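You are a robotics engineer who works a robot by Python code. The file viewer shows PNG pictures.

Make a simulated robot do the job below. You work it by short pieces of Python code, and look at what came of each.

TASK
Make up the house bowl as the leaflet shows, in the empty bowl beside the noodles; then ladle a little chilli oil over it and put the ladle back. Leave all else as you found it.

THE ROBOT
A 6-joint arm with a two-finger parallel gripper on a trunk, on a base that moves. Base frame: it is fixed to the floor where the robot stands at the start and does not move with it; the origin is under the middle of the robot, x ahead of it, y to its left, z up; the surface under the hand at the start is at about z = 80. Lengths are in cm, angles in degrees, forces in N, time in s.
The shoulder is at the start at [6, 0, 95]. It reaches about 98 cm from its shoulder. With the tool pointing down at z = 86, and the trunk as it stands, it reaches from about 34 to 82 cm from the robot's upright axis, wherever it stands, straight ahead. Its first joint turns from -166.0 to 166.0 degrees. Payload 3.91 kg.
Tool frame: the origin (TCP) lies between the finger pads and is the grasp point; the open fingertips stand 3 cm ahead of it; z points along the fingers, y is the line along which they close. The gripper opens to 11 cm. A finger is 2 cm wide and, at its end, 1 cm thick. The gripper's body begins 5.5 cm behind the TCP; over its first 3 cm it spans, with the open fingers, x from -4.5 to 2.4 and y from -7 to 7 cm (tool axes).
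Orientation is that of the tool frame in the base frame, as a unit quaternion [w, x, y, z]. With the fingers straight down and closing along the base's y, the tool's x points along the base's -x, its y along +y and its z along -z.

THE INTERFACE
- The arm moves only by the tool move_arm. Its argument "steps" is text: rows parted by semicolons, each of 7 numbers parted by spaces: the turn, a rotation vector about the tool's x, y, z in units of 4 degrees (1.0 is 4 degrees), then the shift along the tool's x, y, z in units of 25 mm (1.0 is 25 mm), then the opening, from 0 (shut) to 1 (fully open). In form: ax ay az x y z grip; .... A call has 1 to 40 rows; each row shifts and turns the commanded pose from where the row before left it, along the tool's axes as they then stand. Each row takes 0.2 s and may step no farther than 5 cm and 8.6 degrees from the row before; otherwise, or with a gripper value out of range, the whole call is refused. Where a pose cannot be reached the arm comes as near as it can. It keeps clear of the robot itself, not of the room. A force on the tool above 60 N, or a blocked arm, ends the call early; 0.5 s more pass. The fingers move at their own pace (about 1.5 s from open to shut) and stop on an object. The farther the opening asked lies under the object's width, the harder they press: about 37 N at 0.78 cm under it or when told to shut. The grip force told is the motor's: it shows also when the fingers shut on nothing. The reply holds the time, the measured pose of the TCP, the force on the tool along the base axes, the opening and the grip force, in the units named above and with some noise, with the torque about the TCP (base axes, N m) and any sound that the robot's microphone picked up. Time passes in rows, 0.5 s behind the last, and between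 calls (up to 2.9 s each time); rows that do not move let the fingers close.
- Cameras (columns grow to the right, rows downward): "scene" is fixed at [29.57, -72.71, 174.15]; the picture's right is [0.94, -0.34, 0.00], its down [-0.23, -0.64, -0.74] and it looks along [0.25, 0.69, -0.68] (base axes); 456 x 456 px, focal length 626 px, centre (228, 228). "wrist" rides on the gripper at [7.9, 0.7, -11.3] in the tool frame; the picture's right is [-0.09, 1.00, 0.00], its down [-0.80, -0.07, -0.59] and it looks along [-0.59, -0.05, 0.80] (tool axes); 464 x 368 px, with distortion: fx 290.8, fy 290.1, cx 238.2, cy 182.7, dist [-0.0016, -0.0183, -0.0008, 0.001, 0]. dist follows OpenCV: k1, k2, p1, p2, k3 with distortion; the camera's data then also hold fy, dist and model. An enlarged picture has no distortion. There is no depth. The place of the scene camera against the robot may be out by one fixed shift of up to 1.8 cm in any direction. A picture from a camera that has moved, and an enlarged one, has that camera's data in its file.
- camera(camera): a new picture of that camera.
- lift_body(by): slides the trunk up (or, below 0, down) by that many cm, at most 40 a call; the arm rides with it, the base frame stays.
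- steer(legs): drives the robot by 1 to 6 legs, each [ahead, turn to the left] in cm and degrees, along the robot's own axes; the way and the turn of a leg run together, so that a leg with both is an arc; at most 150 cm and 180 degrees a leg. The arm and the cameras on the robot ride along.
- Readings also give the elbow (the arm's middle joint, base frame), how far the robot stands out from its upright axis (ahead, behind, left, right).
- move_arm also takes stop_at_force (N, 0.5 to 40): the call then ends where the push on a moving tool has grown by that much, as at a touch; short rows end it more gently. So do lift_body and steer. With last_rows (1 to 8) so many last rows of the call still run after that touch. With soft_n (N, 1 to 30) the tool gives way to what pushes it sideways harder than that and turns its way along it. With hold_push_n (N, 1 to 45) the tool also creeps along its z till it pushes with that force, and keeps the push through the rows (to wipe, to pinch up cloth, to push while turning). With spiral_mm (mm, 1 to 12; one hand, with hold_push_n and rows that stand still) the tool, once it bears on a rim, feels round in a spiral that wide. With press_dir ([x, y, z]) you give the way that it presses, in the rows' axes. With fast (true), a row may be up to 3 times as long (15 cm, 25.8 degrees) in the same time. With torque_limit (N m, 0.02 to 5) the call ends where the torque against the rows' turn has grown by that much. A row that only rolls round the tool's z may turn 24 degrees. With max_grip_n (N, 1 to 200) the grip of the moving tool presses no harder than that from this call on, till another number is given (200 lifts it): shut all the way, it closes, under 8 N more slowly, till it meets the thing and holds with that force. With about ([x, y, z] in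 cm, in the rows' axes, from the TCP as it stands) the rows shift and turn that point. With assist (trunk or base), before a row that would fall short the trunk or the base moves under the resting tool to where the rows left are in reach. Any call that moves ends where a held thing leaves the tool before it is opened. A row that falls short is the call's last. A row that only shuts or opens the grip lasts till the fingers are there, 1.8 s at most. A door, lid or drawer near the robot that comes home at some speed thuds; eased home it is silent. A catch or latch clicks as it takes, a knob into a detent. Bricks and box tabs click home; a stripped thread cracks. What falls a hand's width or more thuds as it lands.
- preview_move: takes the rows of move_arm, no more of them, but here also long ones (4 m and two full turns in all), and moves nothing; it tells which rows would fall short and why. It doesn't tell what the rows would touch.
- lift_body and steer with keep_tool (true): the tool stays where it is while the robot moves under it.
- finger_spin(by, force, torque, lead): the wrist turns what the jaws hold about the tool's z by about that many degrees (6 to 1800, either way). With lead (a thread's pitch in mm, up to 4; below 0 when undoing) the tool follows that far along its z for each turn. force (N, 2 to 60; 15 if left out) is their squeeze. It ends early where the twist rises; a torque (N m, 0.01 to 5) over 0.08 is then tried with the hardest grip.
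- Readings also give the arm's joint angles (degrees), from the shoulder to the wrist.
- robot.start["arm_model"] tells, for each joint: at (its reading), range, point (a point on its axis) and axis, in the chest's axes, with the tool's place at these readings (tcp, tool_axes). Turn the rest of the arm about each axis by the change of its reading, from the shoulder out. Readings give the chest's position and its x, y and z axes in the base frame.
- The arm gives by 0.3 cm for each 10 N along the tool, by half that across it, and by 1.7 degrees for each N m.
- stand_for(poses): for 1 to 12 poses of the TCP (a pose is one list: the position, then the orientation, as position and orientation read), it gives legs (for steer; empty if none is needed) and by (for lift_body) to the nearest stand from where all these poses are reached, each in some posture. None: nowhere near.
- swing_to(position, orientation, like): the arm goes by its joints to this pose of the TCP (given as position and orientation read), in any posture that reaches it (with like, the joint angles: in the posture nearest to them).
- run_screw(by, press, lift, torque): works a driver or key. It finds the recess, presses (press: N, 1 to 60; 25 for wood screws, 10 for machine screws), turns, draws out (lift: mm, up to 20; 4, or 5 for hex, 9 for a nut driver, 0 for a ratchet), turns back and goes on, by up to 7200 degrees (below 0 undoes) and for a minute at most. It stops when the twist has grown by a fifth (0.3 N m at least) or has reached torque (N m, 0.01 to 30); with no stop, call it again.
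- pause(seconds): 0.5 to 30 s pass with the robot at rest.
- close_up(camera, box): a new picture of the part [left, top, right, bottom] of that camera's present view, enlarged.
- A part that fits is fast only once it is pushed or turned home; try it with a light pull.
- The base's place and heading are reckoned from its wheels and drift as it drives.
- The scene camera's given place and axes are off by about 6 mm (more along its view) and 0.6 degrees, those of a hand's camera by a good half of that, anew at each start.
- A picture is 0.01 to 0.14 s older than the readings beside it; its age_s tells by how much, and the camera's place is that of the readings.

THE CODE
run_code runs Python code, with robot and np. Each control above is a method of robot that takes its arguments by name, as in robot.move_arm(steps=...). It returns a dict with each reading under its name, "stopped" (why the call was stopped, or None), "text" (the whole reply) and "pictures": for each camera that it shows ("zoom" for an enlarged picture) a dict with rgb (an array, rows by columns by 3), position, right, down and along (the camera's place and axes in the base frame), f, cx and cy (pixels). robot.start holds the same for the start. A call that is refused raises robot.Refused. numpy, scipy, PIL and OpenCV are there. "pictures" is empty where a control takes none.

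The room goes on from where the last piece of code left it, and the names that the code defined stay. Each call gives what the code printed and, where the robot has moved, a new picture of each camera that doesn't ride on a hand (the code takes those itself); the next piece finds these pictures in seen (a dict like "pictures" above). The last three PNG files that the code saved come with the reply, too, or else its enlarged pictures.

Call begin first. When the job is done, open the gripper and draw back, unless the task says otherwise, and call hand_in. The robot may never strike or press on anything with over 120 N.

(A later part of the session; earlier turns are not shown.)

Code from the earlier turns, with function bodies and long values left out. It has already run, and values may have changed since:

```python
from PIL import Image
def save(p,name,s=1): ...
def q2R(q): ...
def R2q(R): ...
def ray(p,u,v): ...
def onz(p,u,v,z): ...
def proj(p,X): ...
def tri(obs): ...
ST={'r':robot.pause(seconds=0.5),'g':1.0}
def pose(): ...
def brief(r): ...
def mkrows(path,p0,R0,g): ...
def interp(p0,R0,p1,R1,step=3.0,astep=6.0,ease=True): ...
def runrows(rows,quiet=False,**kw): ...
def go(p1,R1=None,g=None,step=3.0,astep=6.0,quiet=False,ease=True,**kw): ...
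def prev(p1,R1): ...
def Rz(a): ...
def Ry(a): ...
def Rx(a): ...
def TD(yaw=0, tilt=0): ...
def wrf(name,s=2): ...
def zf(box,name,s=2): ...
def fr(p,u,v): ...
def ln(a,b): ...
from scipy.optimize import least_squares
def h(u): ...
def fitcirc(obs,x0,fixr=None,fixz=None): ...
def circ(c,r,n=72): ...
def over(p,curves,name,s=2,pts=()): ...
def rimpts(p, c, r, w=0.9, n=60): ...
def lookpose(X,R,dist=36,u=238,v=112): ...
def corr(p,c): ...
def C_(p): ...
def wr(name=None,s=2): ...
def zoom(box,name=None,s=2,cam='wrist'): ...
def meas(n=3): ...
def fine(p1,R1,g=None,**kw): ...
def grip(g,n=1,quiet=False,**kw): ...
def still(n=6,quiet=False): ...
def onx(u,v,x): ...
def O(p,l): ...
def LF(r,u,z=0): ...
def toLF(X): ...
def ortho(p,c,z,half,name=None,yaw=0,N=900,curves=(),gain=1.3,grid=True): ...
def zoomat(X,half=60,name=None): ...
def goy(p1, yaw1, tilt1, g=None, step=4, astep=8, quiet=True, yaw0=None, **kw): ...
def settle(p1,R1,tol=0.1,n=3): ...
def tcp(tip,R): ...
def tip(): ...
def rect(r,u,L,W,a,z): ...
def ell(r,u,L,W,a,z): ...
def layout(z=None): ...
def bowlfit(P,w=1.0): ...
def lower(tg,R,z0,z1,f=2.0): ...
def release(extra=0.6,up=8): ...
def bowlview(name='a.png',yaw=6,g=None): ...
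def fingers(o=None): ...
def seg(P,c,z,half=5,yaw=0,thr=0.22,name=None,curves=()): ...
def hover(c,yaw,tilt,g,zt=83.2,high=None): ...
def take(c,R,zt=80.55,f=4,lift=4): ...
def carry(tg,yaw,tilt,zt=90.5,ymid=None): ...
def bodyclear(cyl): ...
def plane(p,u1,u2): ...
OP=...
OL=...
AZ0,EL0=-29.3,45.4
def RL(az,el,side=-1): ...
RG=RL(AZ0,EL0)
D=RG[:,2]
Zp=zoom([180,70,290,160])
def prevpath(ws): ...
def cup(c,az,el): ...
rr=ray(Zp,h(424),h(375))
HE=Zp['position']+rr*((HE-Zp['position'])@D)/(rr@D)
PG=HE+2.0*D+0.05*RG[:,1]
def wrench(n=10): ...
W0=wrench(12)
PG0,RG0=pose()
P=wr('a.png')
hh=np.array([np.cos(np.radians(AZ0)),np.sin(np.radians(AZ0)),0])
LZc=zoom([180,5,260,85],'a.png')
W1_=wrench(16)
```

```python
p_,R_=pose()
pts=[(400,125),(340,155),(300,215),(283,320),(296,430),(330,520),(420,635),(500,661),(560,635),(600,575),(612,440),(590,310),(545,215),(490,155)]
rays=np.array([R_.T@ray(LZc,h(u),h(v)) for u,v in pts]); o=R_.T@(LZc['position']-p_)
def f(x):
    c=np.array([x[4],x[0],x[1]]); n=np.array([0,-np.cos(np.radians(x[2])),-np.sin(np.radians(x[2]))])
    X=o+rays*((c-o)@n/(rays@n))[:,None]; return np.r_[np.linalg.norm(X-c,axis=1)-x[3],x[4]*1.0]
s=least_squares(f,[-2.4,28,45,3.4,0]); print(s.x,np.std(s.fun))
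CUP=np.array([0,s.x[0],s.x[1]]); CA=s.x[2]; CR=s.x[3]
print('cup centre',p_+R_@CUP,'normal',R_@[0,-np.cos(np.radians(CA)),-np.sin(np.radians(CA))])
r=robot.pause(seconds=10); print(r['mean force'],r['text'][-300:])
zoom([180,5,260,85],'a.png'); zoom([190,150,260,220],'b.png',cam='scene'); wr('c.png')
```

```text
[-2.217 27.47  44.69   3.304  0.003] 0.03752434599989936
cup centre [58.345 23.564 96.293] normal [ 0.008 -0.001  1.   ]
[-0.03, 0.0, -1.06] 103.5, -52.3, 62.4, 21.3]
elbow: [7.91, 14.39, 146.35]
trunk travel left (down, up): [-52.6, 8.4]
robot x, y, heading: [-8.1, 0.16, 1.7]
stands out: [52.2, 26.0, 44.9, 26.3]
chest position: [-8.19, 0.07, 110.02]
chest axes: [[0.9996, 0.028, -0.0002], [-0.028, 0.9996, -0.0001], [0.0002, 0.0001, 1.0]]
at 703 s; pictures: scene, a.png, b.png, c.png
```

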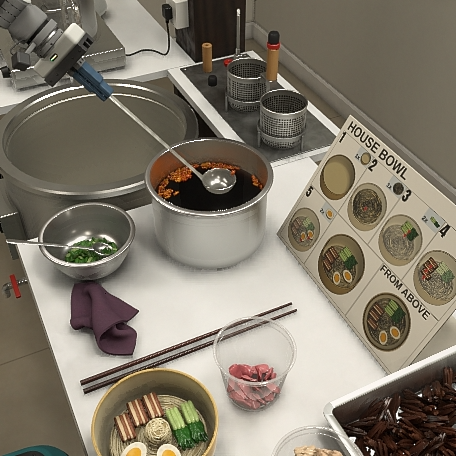

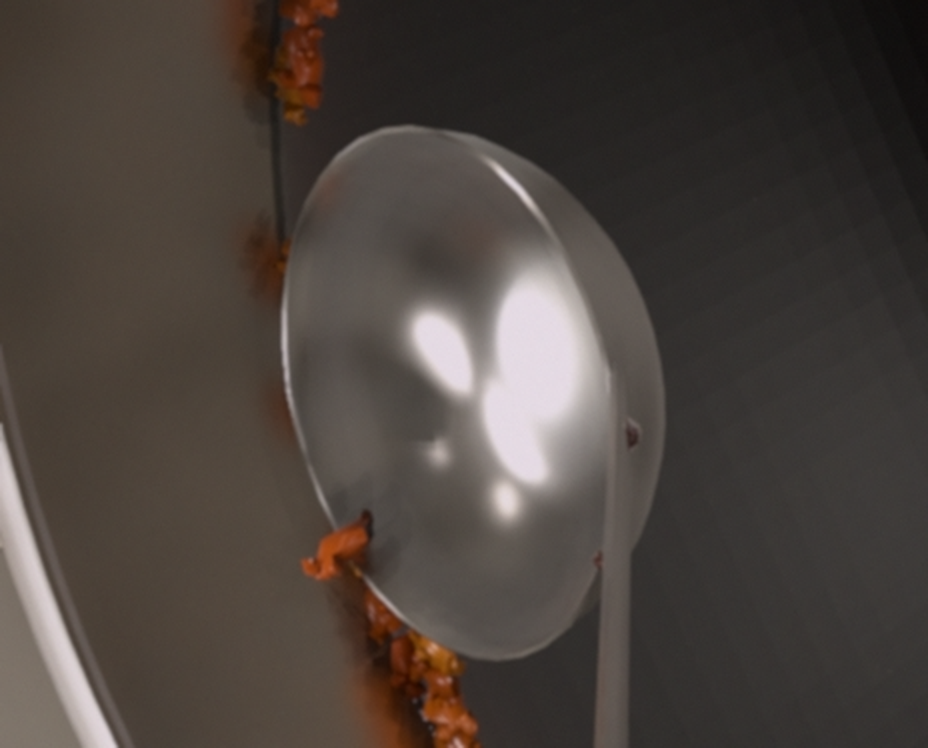

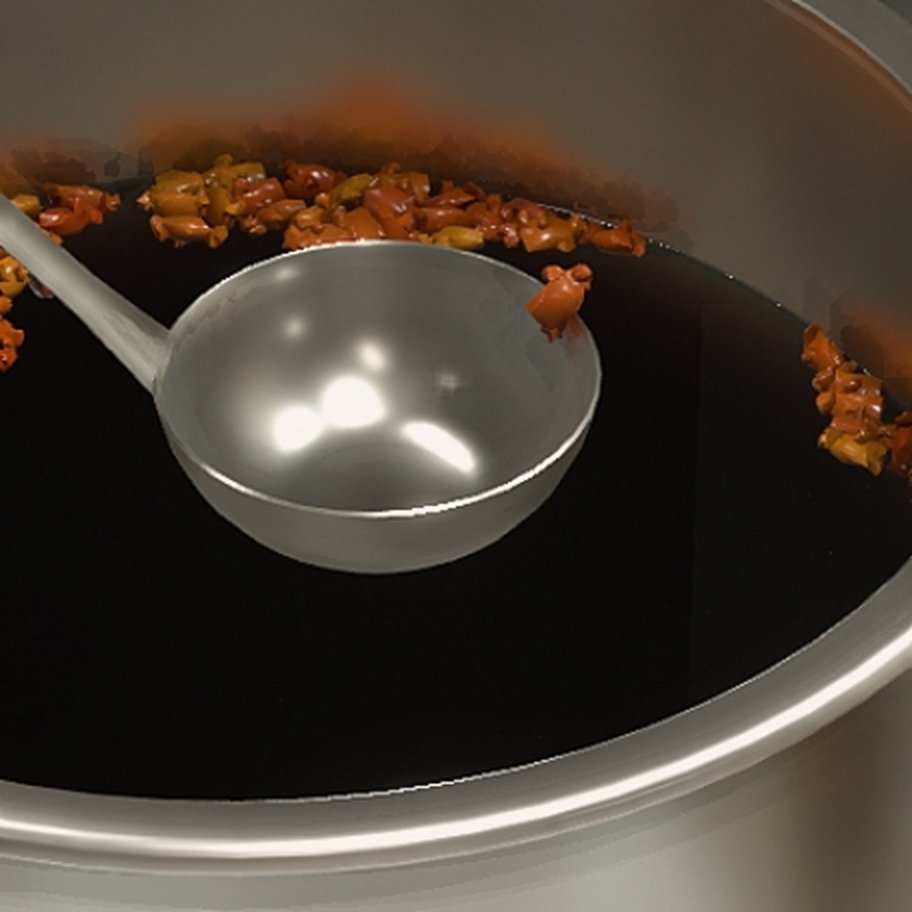

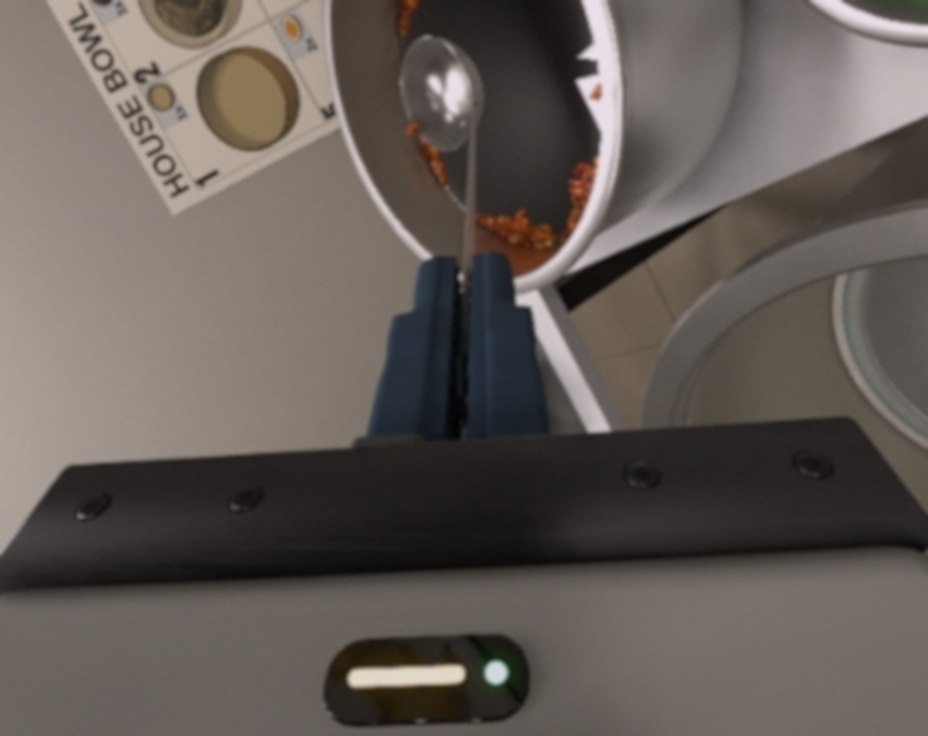

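```python
ELV=90-CA   # handle slope with the cup level
FW=np.array([0,-np.sin(np.radians(CA)),np.cos(np.radians(CA))]); LIP=CUP+CR*FW
def lad(X,az,tl,pt=None):
    R=RL(az,ELV+tl); return np.array(X,float)-R@(CUP if pt is None else pt),R
def ladstate(pt=None):
    p,R=pose(); z=R[:,2]; x=R[:,0]
    az=np.degrees(np.arctan2(x[0],-x[1])); hv=np.array([np.cos(np.radians(az)),np.sin(np.radians(az)),0])
    return p+R@(CUP if pt is None else pt),az,np.degrees(np.arctan2(-z[2],z@hv))-ELV
def ladgo(X,az,tl,pt=None,step=1.0,astep=2.0,quiet=True,**kw):
    X0,a0,t0=ladstate(pt); X=np.array(X,float); p0,R0=pose()
    n=int(max(1,np.ceil(np.linalg.norm(X-X0)/step),np.ceil(np.hypot(az-a0,tl-t0)/astep)))
    if n>=4:
        n=int(np.ceil(n*1.4)); ts=0.5-0.5*np.cos(np.pi*np.arange(1,n+1)/n)
    else: ts=np.arange(1,n+1)/n
    path=[lad(X0+(X-X0)*t,a0+(az-a0)*t,t0+(tl-t0)*t,pt) for t in ts]
    r=runrows(mkrows(path,p0,R0,ST['g']),quiet,**kw)
    if 'out of reach' in r['text'] or 'sound' in r['text']: brief(r)
    return r
def weigh(s=8):
    r=robot.pause(seconds=s); ST['r']=r; return r['mean force']
print(ladstate(),ladstate(LIP))
lp=ladstate(LIP)[0]
ims=[]
for tl in (10,20,35):
    ladgo(lp,AZ0,tl,LIP); ims.append(zoom([180,140,270,230],cam='scene')['rgb']); print(tl,weigh(4))
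ladgo(lp,AZ0,0,LIP); print('level',weigh(8)); ims.append(zoom([180,140,270,230],cam='scene')['rgb'])
Image.fromarray(np.vstack([np.hstack(ims[:2]),np.hstack(ims[2:])])).save('a.png')
```

```text
(array([58.345, 23.564, 96.293]), np.float64(-29.22394468446448), np.float64(-0.19941081180520115)) (array([61.229, 21.951, 96.268]), np.float64(-29.22394468446448), np.float64(-0.19941081180520115))
10 [0.15, 0.02, -1.15]
20 [0.13, 0.02, -1.03]
35 [0.08, 0.03, -0.94]
level [-0.02, -0.05, -1.12]
at 736 s; pictures: scene, a.png
```

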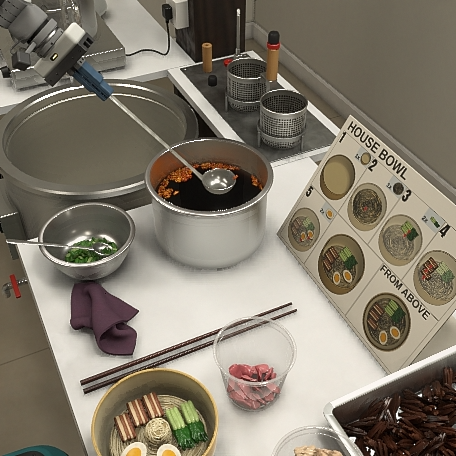

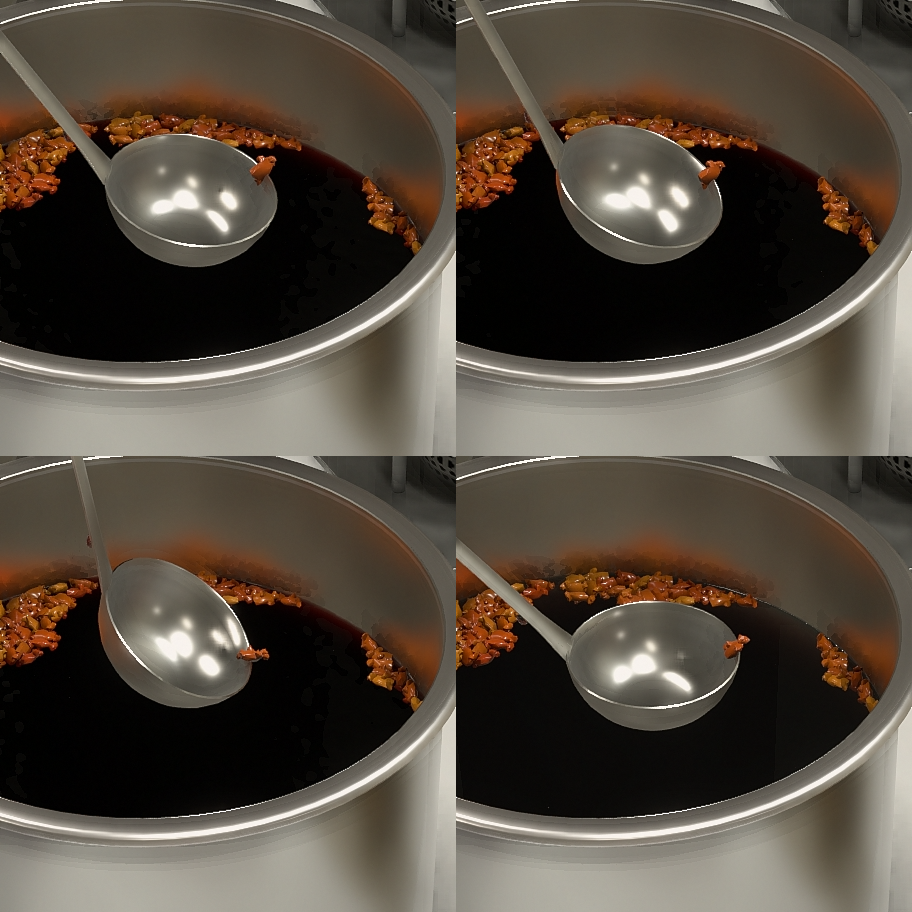

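```python
CX=np.array([59.0,23.4,0])
ims=[]
def snap(box=[180,145,270,235]): ims.append(zoom(box,cam='scene')['rgb'])
def sheet(name='a.png',n=3,s=0.75):
    L=list(ims)
    while len(L)%n: L.append(np.zeros_like(L[0]))
    im=Image.fromarray(np.vstack([np.hstack(L[i:i+n]) for i in range(0,len(L),n)])); im.resize((int(im.width*s),int(im.height*s)),Image.LANCZOS).save(name)
for z in (91.5,89.3,87.5,90.8,92.5,94.0):
    ladgo(CX+[0,0,z],AZ0,0,step=0.4); w=weigh(2); snap(); print(z,ladstate()[0],w,ST['r']['time_s'])
sheet()
```

```text
91.5 [59.111 23.362 91.614] [0.04, 0.11, -1.08] 742.0
89.3 [58.898 23.418 89.17 ] [0.14, 0.2, -0.81] 746.3
87.5 [58.898 23.478 87.55 ] [0.07, 0.02, -0.76] 750.1
90.8 [59.228 23.478 90.82 ] [0.12, -0.18, -0.8] 755.1
92.5 [58.913 23.089 92.311] [0.0, 0.02, -1.11] 758.8
94.0 [58.954 23.576 94.11 ] [0.02, 0.32, -1.79] 762.9
at 763 s; pictures: scene, a.png
```

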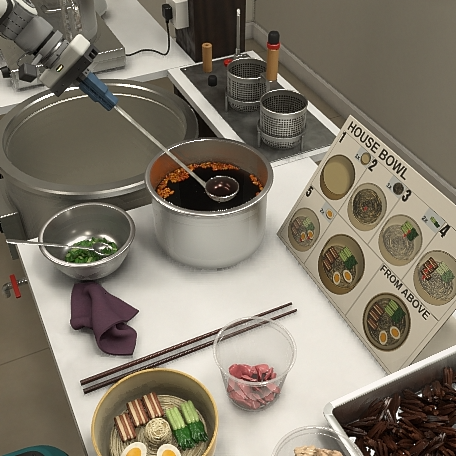

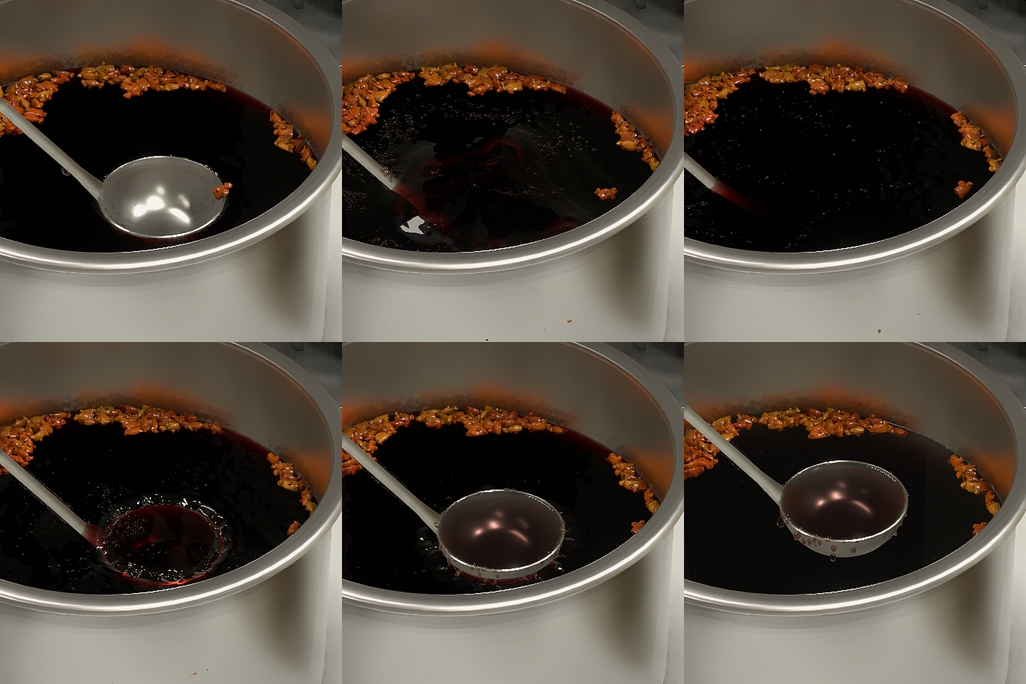

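```python
ims=[]
for i in range(3):
    w=weigh(3); snap(); print(w,ST['r']['time_s'])
ladgo(CX+[0,0,96],AZ0,0,step=0.25)
for i in range(3):
    w=weigh(3); snap(); print(w,ST['r']['time_s'],ladstate())
sheet()
```

```text
[0.17, -0.01, -1.78] 765.9
[0.11, 0.05, -1.66] 768.9
[0.08, 0.02, -1.67] 771.9
[-0.13, -0.06, -1.06] 777.6 (array([59.051, 23.372, 95.896]), np.float64(-29.26507653728467), np.float64(0.03688619762094447))
[0.06, -0.07, -1.05] 780.6 (array([59.051, 23.372, 95.896]), np.float64(-29.26507653728467), np.float64(0.03688619762094447))
[-0.05, 0.13, -1.2] 783.6 (array([59.051, 23.372, 95.896]), np.float64(-29.26507653728467), np.float64(0.03688619762094447))
at 784 s; pictures: scene, a.png
```

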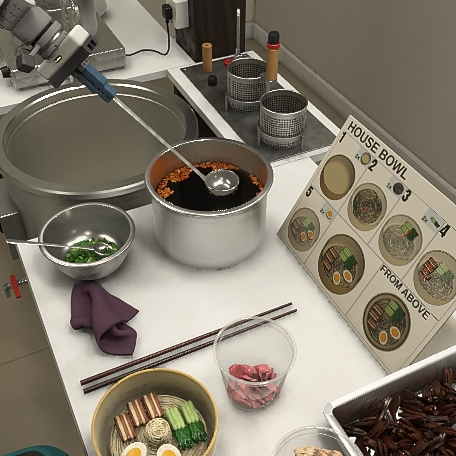

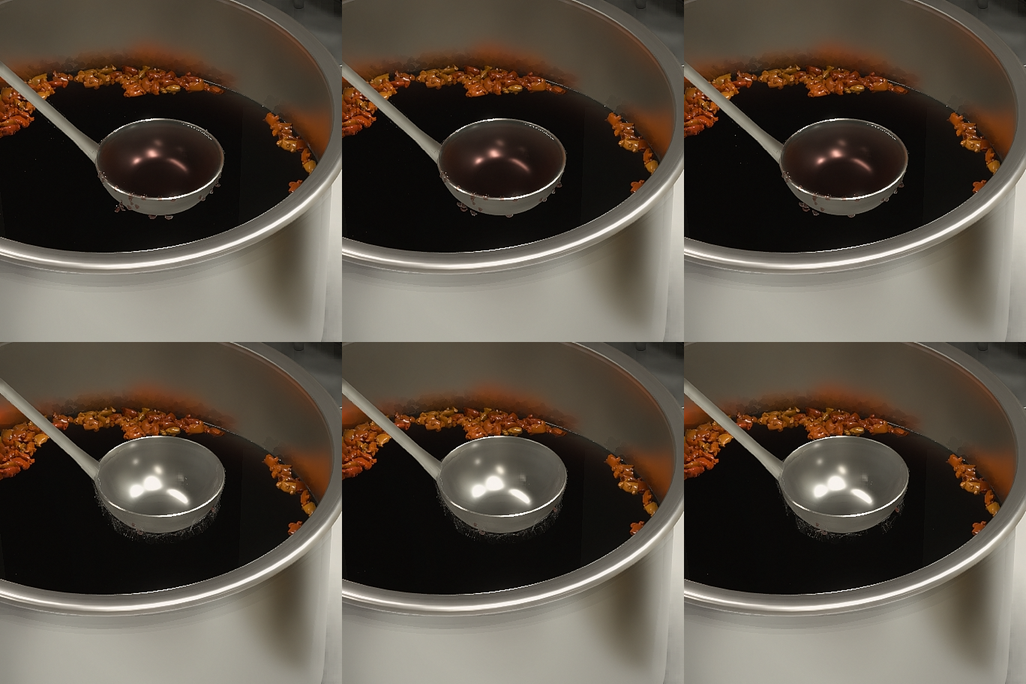

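```python
ims=[]
ladgo(CX+[0,0,91.5],AZ0,20,step=0.6)
ladgo(CX+[0,0,87.8],AZ0,20,step=0.3); weigh(1)
ladgo(CX+[0,0,93.5],AZ0,20,step=0.3); w=weigh(3); snap(); print('tilted',w,ladstate())
ladgo(CX+[0,0,93.8],AZ0,0,step=0.3,astep=1.5); w=weigh(3); snap(); print('level',w,ladstate())
for z in (94.5,95.2,96,97):
    ladgo(CX+[0,0,z],AZ0,0,step=0.15); w=weigh(3); snap(); print(z,w,ladstate())
sheet()
```

```text
tilted [0.07, 0.02, -0.95] (array([58.959, 23.307, 93.461]), np.float64(-29.276541603341794), np.float64(20.110980728219857))
level [0.01, 0.1, -1.33] (array([59.151, 23.562, 93.806]), np.float64(-29.26507653728467), np.float64(0.03688619762094447))
94.5 [-0.06, -0.03, -1.37] (array([58.982, 23.309, 94.599]), np.float64(-29.201719619563107), np.float64(-0.10793505911627932))
95.2 [-0.02, 0.1, -1.15] (array([58.951, 23.472, 95.231]), np.float64(-29.315372843339084), np.float64(-0.22160442509282063))
96 [-0.02, -0.02, -1.05] (array([59.039, 23.496, 96.006]), np.float64(-29.199992459666735), np.float64(0.14908274711190472))
97 [0.12, 0.05, -0.95] (array([59.002, 23.386, 96.762]), np.float64(-29.64517876501467), np.float64(0.4331020490585473))
at 829 s; pictures: scene, a.png
```

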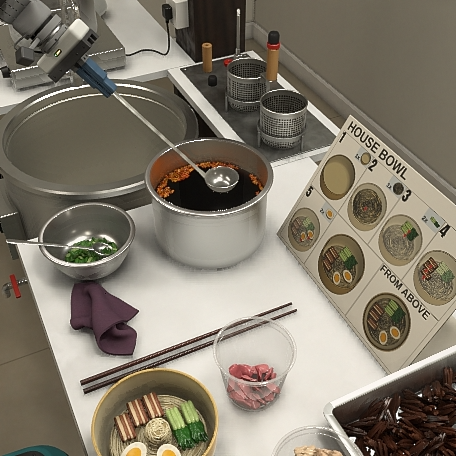

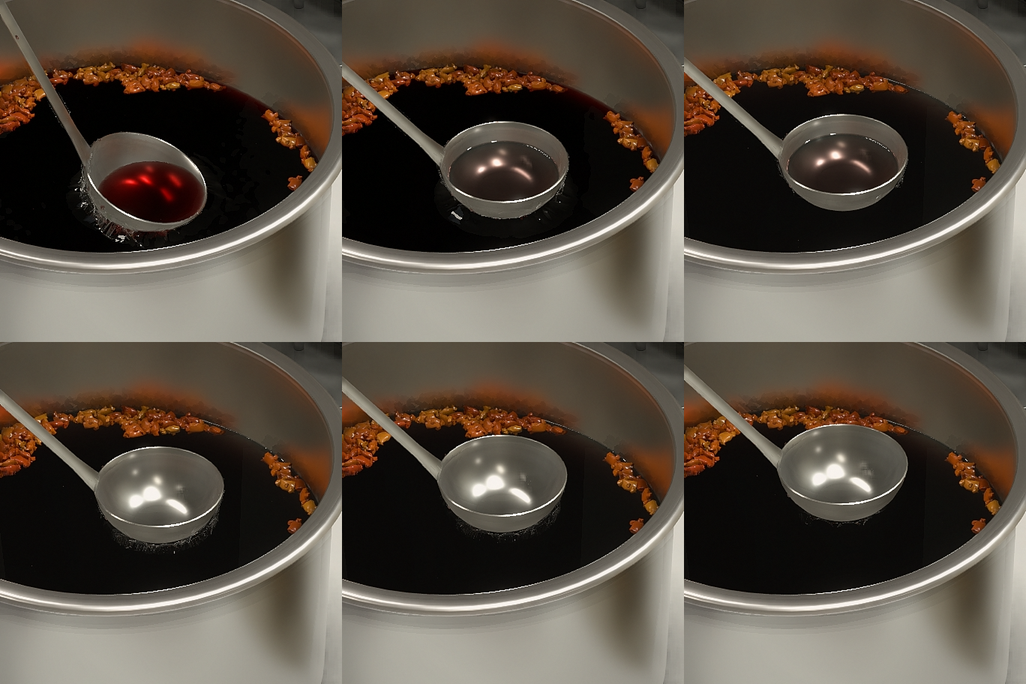

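```python
ims=[]
ladgo(CX+[0,0,91.5],AZ0,15,step=0.7)
ladgo(CX+[0,0,87.8],AZ0,15,step=0.3); weigh(1)
ladgo(CX+[0,0,92.6],AZ0,15,step=0.3); weigh(1.5)
ladgo(CX+[0,0,92.8],AZ0,0,step=0.3,astep=1.5); w=weigh(1); snap([175,125,285,235]); print('level',w,ladstate())
ladgo(CX+[0,0,101.5],AZ0,0,step=1.6); snap([175,125,285,235]); w=weigh(3); snap([175,125,285,235]); print(w,ladstate())
sheet()
```

```text
level [-0.28, 0.19, -1.23] (array([58.884, 23.688, 92.704]), np.float64(-29.038465087831717), np.float64(0.26345065440013826))
[0.02, 0.04, -1.03] (array([ 59.049,  23.276, 101.645]), np.float64(-29.019026845119033), np.float64(-0.17699644647532864))
at 853 s; pictures: scene, a.png
```

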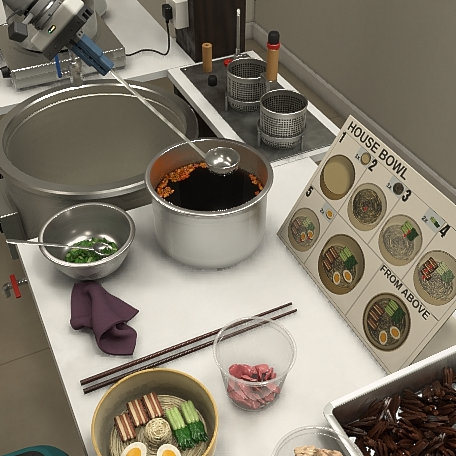

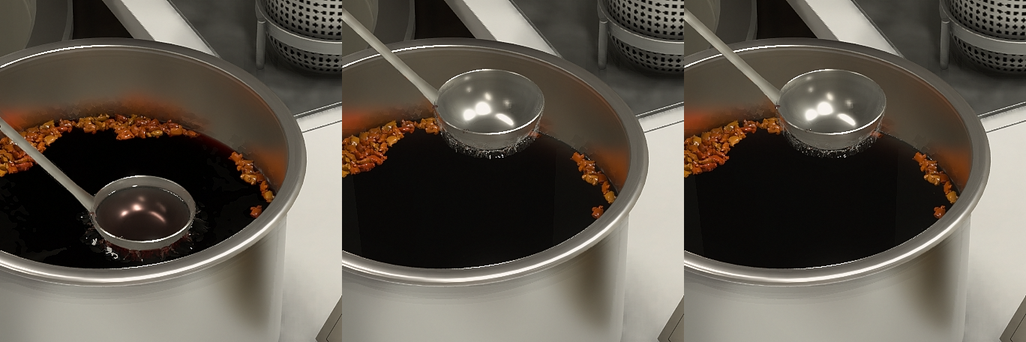

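```python
ims=[]
CX2=np.array([OP[0],OP[1],0])+6.0*hh; print(CX2)
BX=[185,125,295,235]
ladgo(CX2+[0,0,101],AZ0,10,step=1)
ladgo(CX2+[0,0,92],AZ0,20,step=1)
ladgo(CX2+[0,0,87.8],AZ0,20,step=0.3); weigh(1)
ladgo(CX2+[0,0,93.3],AZ0,20,step=0.3); weigh(2)
ladgo(CX2+[0,0,93.6],AZ0,0,step=0.3,astep=1.5); w=weigh(2); snap(BX); print('level',w,ladstate())
for z in (94.6,95.4,96.5,98,100.5):
    ladgo(CX2+[0,0,z],AZ0,0,step=0.25); w=weigh(2); snap(BX); print(z,w,ladstate()[0])
sheet()
```

```text
[63.855 20.995  0.   ]
level [0.17, 0.22, -1.22] (array([63.729, 20.919, 93.521]), np.float64(-29.15714484731837), np.float64(0.18821222534111115))
94.6 [-0.16, 0.01, -1.21] [63.866 21.02  94.68 ]
95.4 [-0.64, 0.41, -1.06] [64.011 20.819 95.46 ]
96.5 [0.05, -0.05, -1.16] [63.681 21.036 96.519]
98 [0.01, -0.19, -1.17] [63.875 20.976 97.931]
100.5 [0.14, -0.09, -0.95] [ 63.845  21.266 100.411]
at 899 s; pictures: scene, a.png
```

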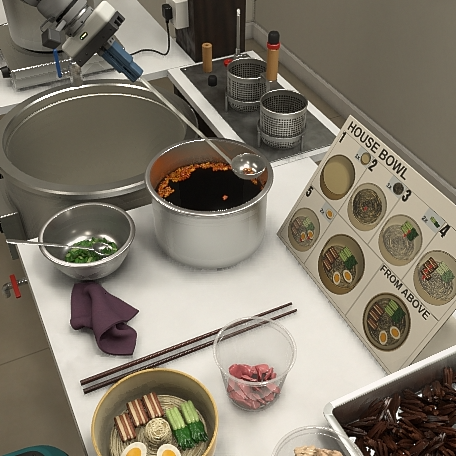

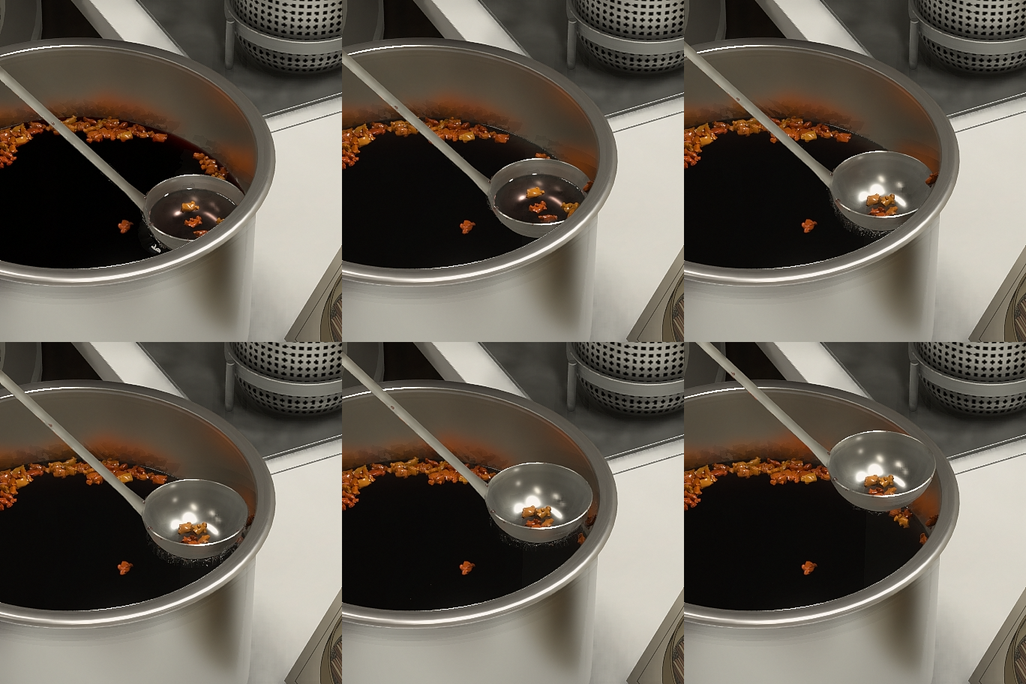

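```python
ladgo(CX+[0,0,99],AZ0,0,step=0.8); still(4,True)
SZ=zoom([140,120,290,230],'a.png',cam='scene'); print(SZ['rgb'].shape)
WZ=zoom([180,5,260,85],'b.png'); PZ,RZ=pose()
over(SZ,[circ(OP[:3],OP[3]),circ(ladstate()[0],CR),circ(OL[:3],OL[3])],'c.png')
```

```text
(456, 456, 3)
at 902 s; pictures: scene, a.png, b.png, c.png
```

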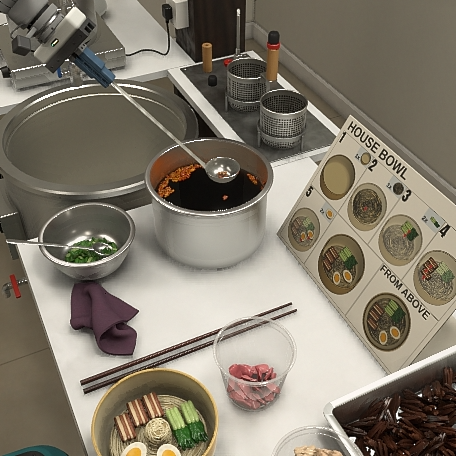

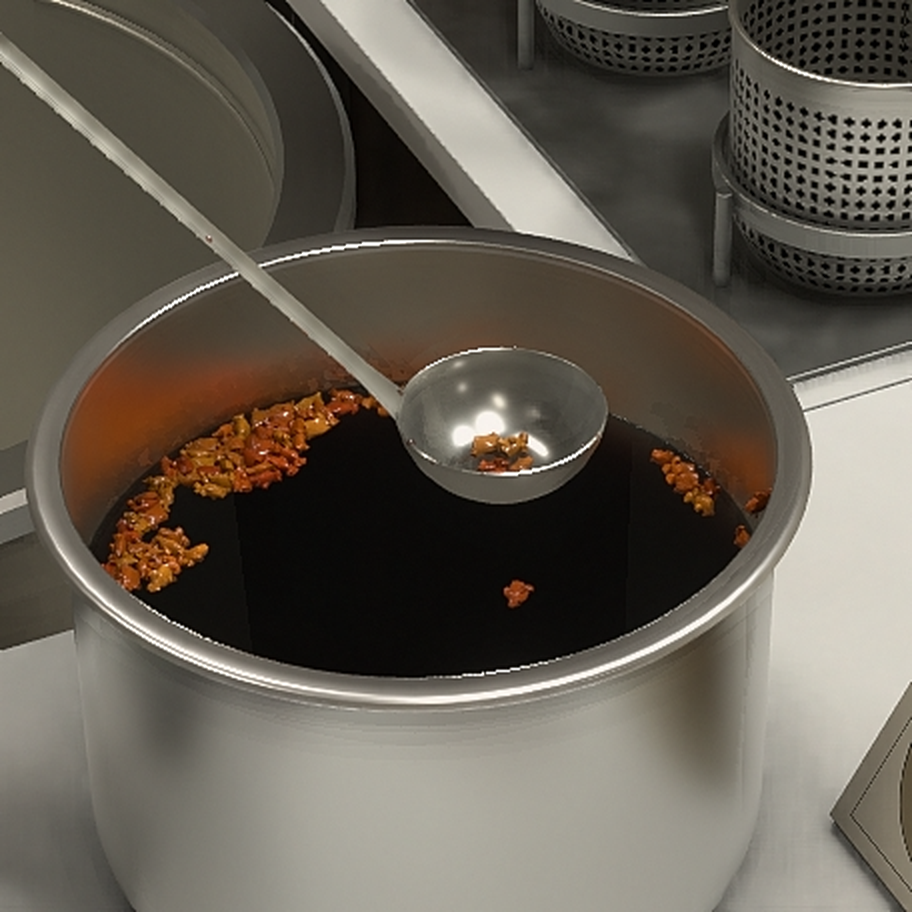

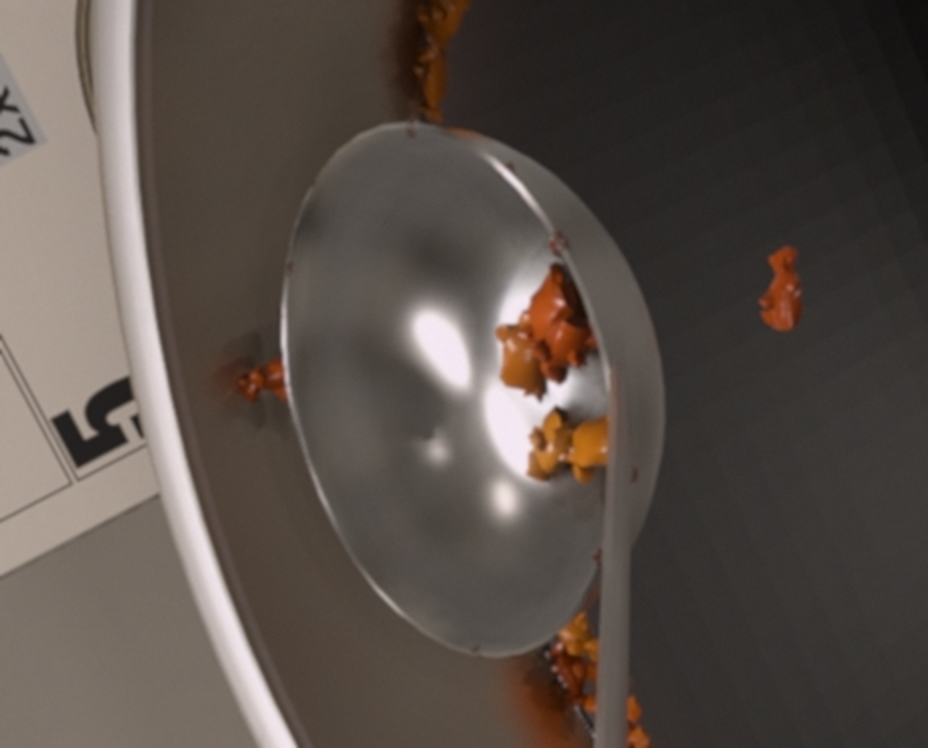

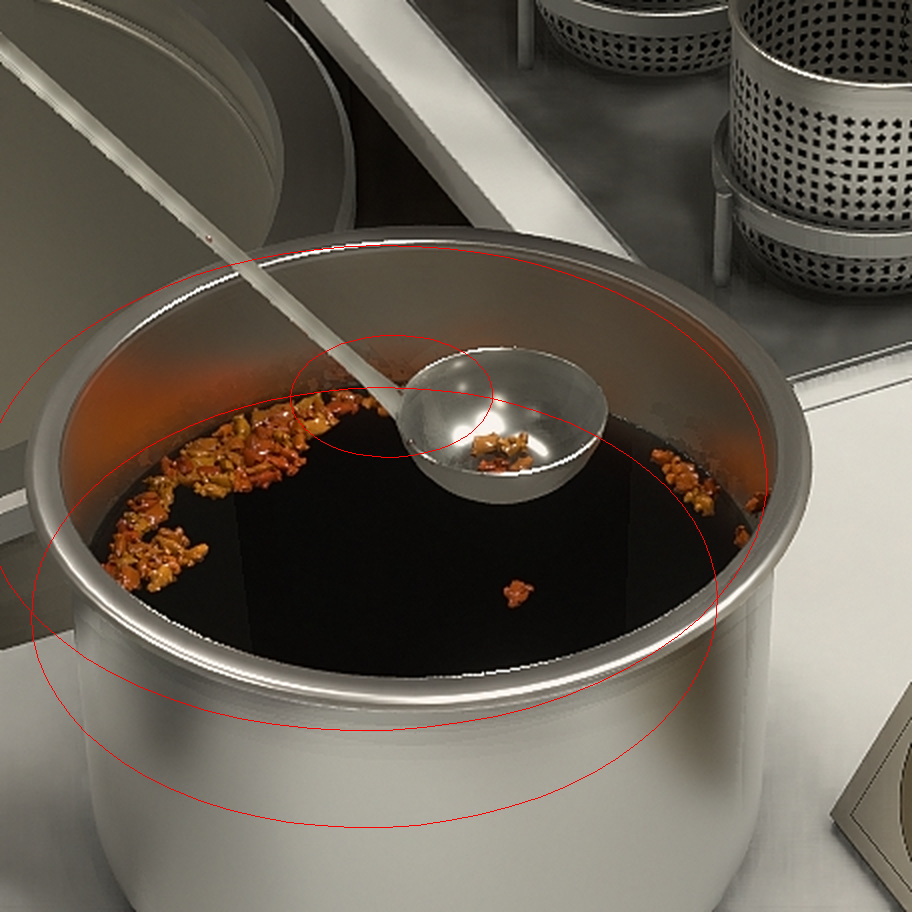

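```python
x,e=fitcirc(O(SZ,[(26,470),(812,455),(420,226),(420,712),(100,335),(740,330),(100,622),(740,600)]),OP,fixz=OP[2]); print(x,e)
SOFF=np.array([OP[0]-x[0],OP[1]-x[1],0]); print(SOFF)
def SC(p): q=dict(p); q['position']=np.array(p['position'])+SOFF; return q
sz=SC(SZ)
X,e=tri([(sz,h(503),h(412)),(WZ,h(448),h(390))]); print(X,e,RZ.T@(X-PZ))
CUP=RZ.T@(X-PZ); CR=3.5; LIP=CUP+CR*FW
over(sz,[circ(OP[:3],OP[3]),circ(ladstate()[0],CR)],'c.png')
print(ladstate())
CX=np.array([OP[0],OP[1],0])+1.5*hh
ims=[]; BX=[190,160,260,230]
ladgo(CX+[0,0,92],AZ0,10,step=1)
ladgo(CX+[0,0,87.5],AZ0,10,step=0.3); weigh(1)
ladgo(CX+[0,0,92],AZ0,10,step=0.3); weigh(1)
ladgo(CX+[0,0,92.4],AZ0,0,step=0.3,astep=1.5); weigh(1)
wims=[]
for i in range(12):
    p,R=pose(); r=runrows(mkrows([(p+[0,0,0.12],R)],p,R,0),True)
    snap(BX); wims.append(zoom([180,5,270,95])['rgb']); print(i,r['time_s'],ladstate()[0],r['wrist_force'],r['torque'])
sheet('a.png',4,0.6); ims=wims; sheet('b.png',4,0.6)
```

```text
[60.269 24.369 95.693 13.168] 0.101270289757364
[-1.646 -0.438  0.   ]
[61.124 22.564 97.554] [0.112 0.112] [-0.408 -2.612 30.085]
(array([61.124, 22.564, 97.554]), np.float64(-28.98766336018276), np.float64(-0.19253306924311886))
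0 919.6 [59.825 23.254 92.498] [0.8, -0.1, -0.7] [0.15, 0.24, 0.0]
1 920.2 [59.825 23.254 92.488] [-0.4, 0.4, -1.0] [0.12, 0.27, 0.0]
2 920.8 [59.805 23.194 92.668] [0.0, 0.4, -1.4] [0.17, 0.28, 0.0]
3 921.6 [59.975 23.194 92.888] [-0.3, -0.9, -2.2] [0.18, 0.24, 0.01]
4 922.5 [59.675 23.104 92.928] [-1.0, 0.2, -1.1] [0.14, 0.23, -0.03]
5 923.3 [59.755 23.314 93.138] [-0.6, 0.4, -1.1] [0.12, 0.28, -0.01]
6 924.0 [59.795 23.194 93.108] [0.2, -0.2, -1.2] [0.16, 0.23, -0.03]
7 924.7 [59.785 23.324 93.408] [-0.3, -0.6, -1.3] [0.12, 0.23, 0.02]
8 925.5 [59.73  23.355 93.473] [-0.2, 0.1, -1.0] [0.15, 0.25, -0.02]
9 926.3 [59.691 23.312 93.745] [-0.4, -0.5, -1.6] [0.06, 0.17, 0.0]
10 927.0 [59.801 23.362 93.875] [-0.6, -1.1, -0.9] [0.07, 0.18, 0.02]
11 927.4 [59.811 23.372 93.915] [-0.5, 0.5, -1.2] [0.07, 0.18, 0.02]
at 927 s; pictures: scene, c.png, a.png, b.png
```

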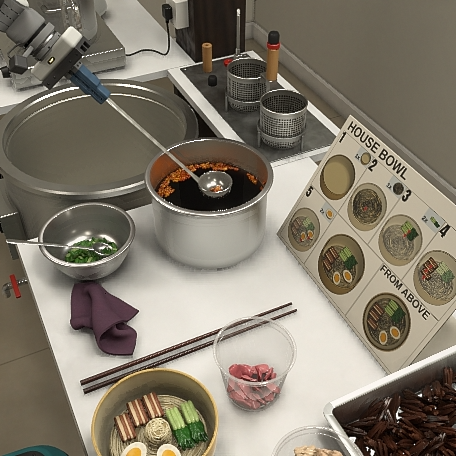

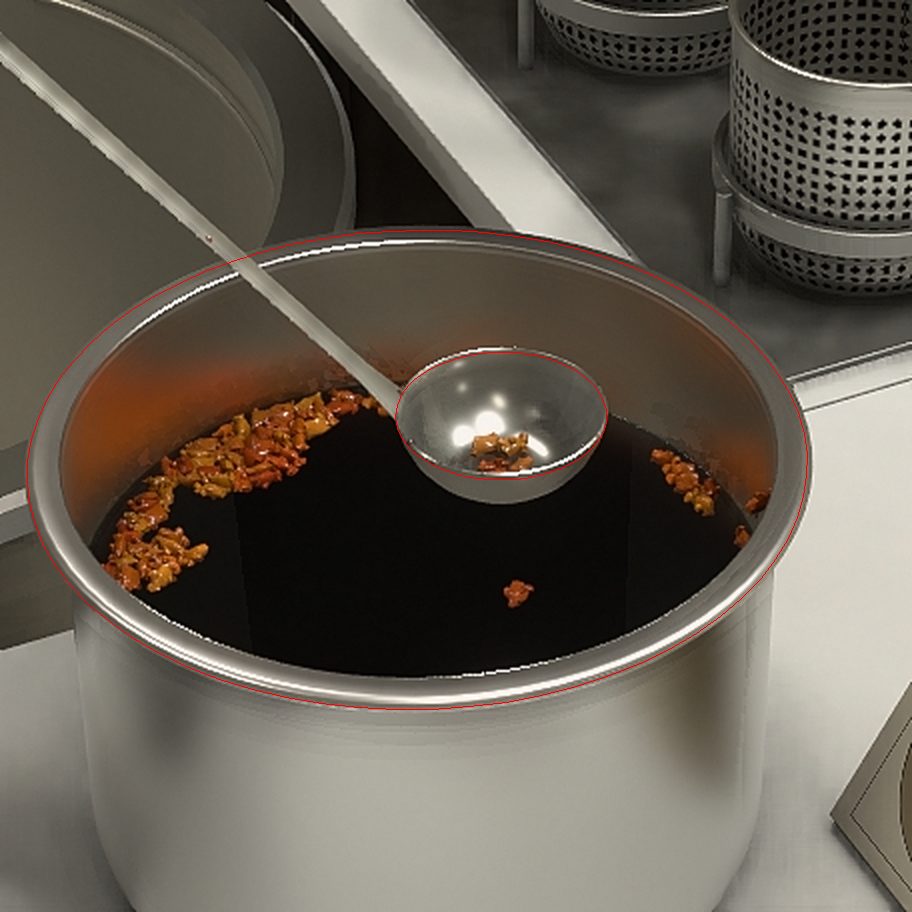

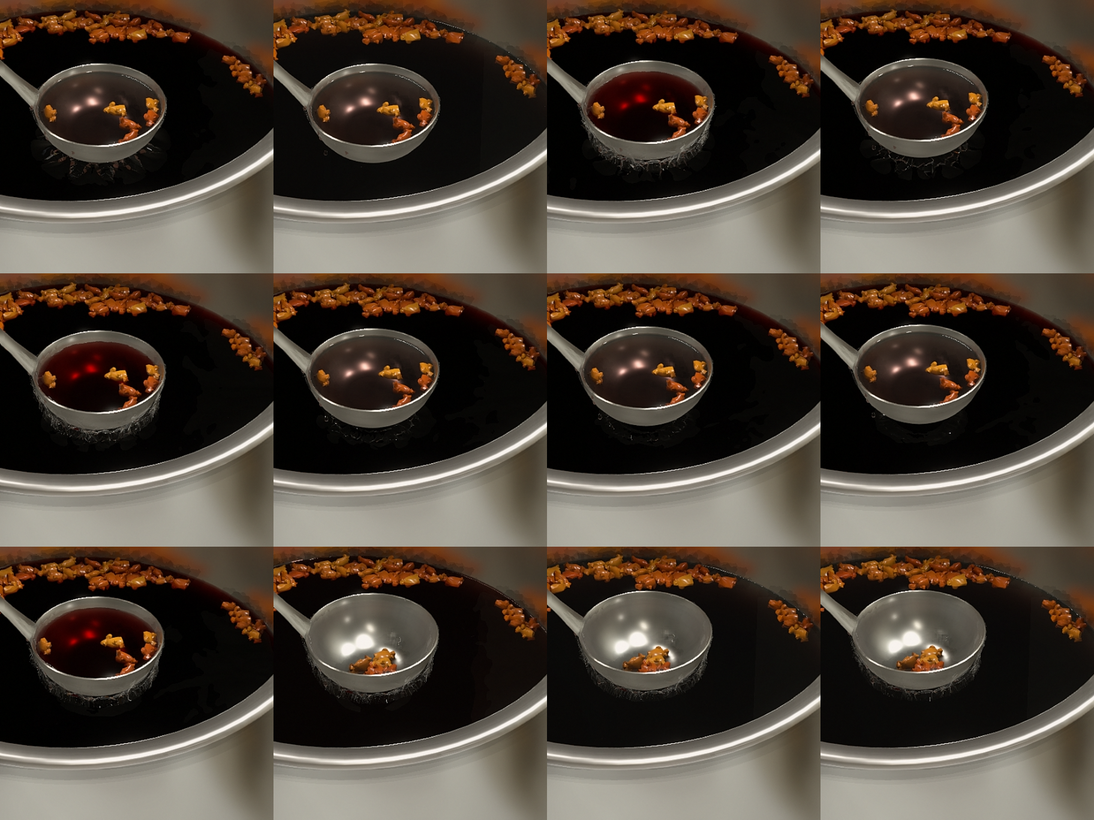

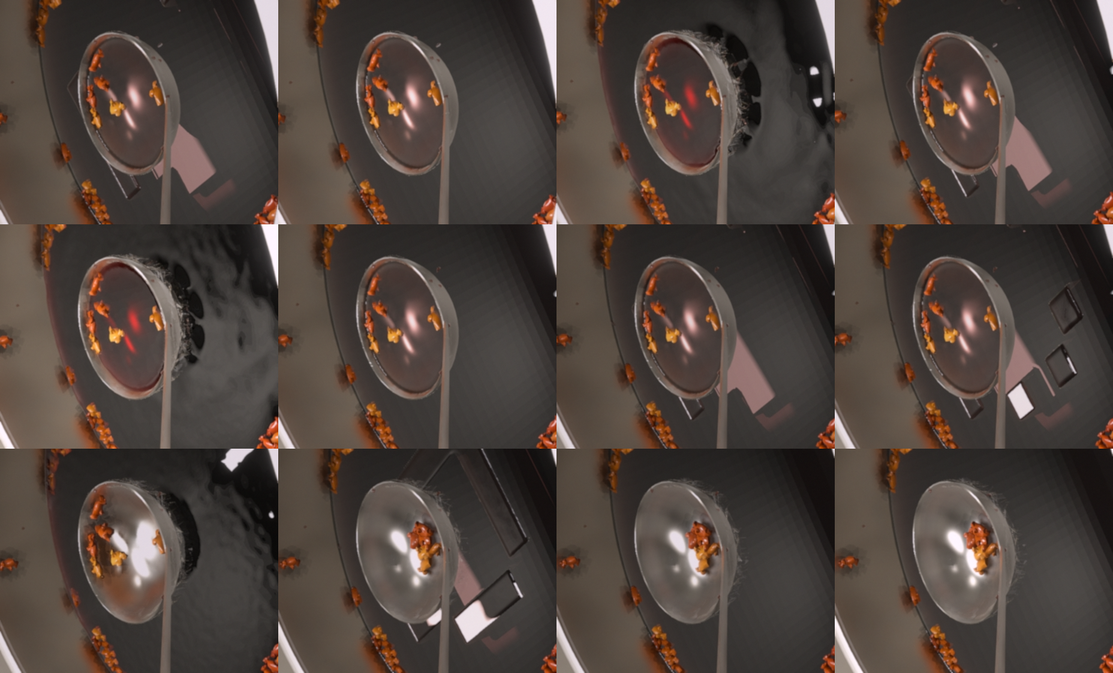

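```python
ims=[]; BX=[170,120,290,240]
ladgo(CX+[0,0,92],AZ0,12,step=0.6)
ladgo(CX+[0,0,87.0],AZ0,12,step=0.4); weigh(1.5); snap(BX)
ladgo(CX+[0,0,99],AZ0,12,step=1.0); snap(BX); w=weigh(3); snap(BX); print(w,ladstate())
sheet()
```

```text
[0.06, -0.04, -1.05] (array([60.022, 23.52 , 99.056]), np.float64(-28.91279220505023), np.float64(12.118014982874001))
at 943 s; pictures: scene, a.png
```

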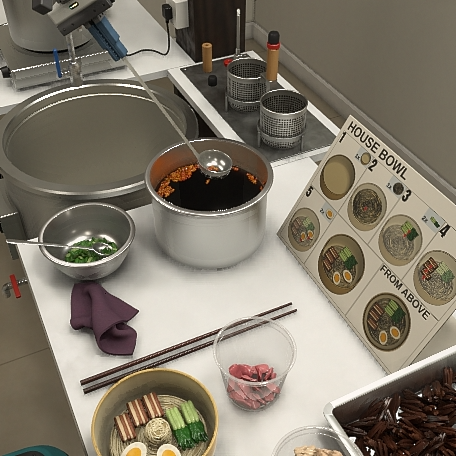

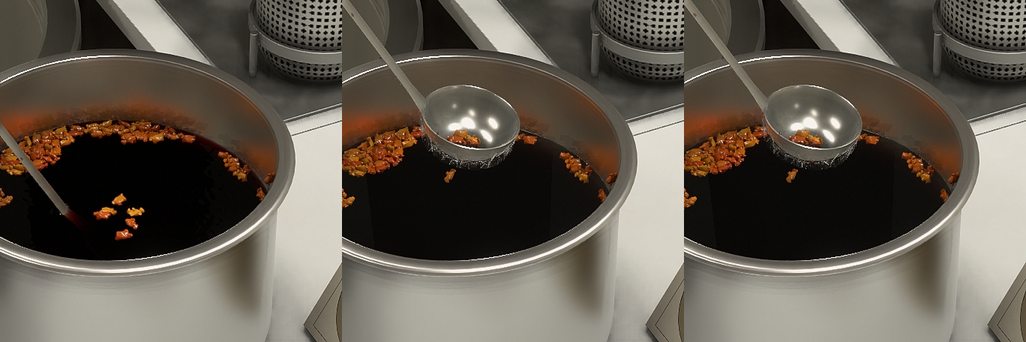

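```python
r=robot.lift_body(by=7,keep_tool=True); ST['r']=r; brief(r)
CX3=np.array([OP[0],OP[1],0])-1.5*hh
prevpath([lad(CX3+[0,0,98],AZ0,42)])
ims=[]; BX=[170,140,270,240]
ladgo(CX3+[0,0,95],AZ0,40,step=1,astep=3)
ladgo(CX3+[0,0,88.5],AZ0,40,step=0.5); weigh(1)
for z in (92.2,93.0,93.8,94.6,96,98):
    ladgo(CX3+[0,0,z],AZ0,40,step=0.3); w=weigh(1); snap(BX); print(z,w,ladstate())
sheet()
```

```text
position: [43.61, 32.0, 122.8] | orientation: [0.145, -0.487, 0.827, -0.24] | wrist_force: [0.1, 0.3, -1.1] | torque: [0.1, 0.14, 0.01] | opening: 0.24 | finger_force: 36.9 | joint angles: [-44.1, 19.5, 0.0, 97.2, -37.0, 59.4, 3.0] | stopped: None
3 every row is in reach
92.2 [0.02, 0.27, -0.91] (array([57.451, 24.499, 92.351]), np.float64(-29.015674063616615), np.float64(39.75612162043433))
93.0 [-0.13, 0.04, -1.19] (array([57.355, 24.704, 93.085]), np.float64(-29.437494125418358), np.float64(40.02921964717841))
93.8 [0.32, 0.09, -0.76] (array([57.095, 24.594, 93.675]), np.float64(-29.437494125418358), np.float64(40.02921964717841))
94.6 [-0.53, -0.1, -1.14] (array([57.372, 24.664, 94.482]), np.float64(-29.004526230574175), np.float64(39.993889669959756))
96 [-0.03, 0.16, -1.08] (array([57.094, 24.697, 96.003]), np.float64(-29.43640981570439), np.float64(40.28467815619335))
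98 [-0.16, -0.23, -0.97] (array([57.417, 24.639, 98.099]), np.float64(-29.52598731124174), np.float64(40.01034263436256))
at 971 s; pictures: scene, a.png
```

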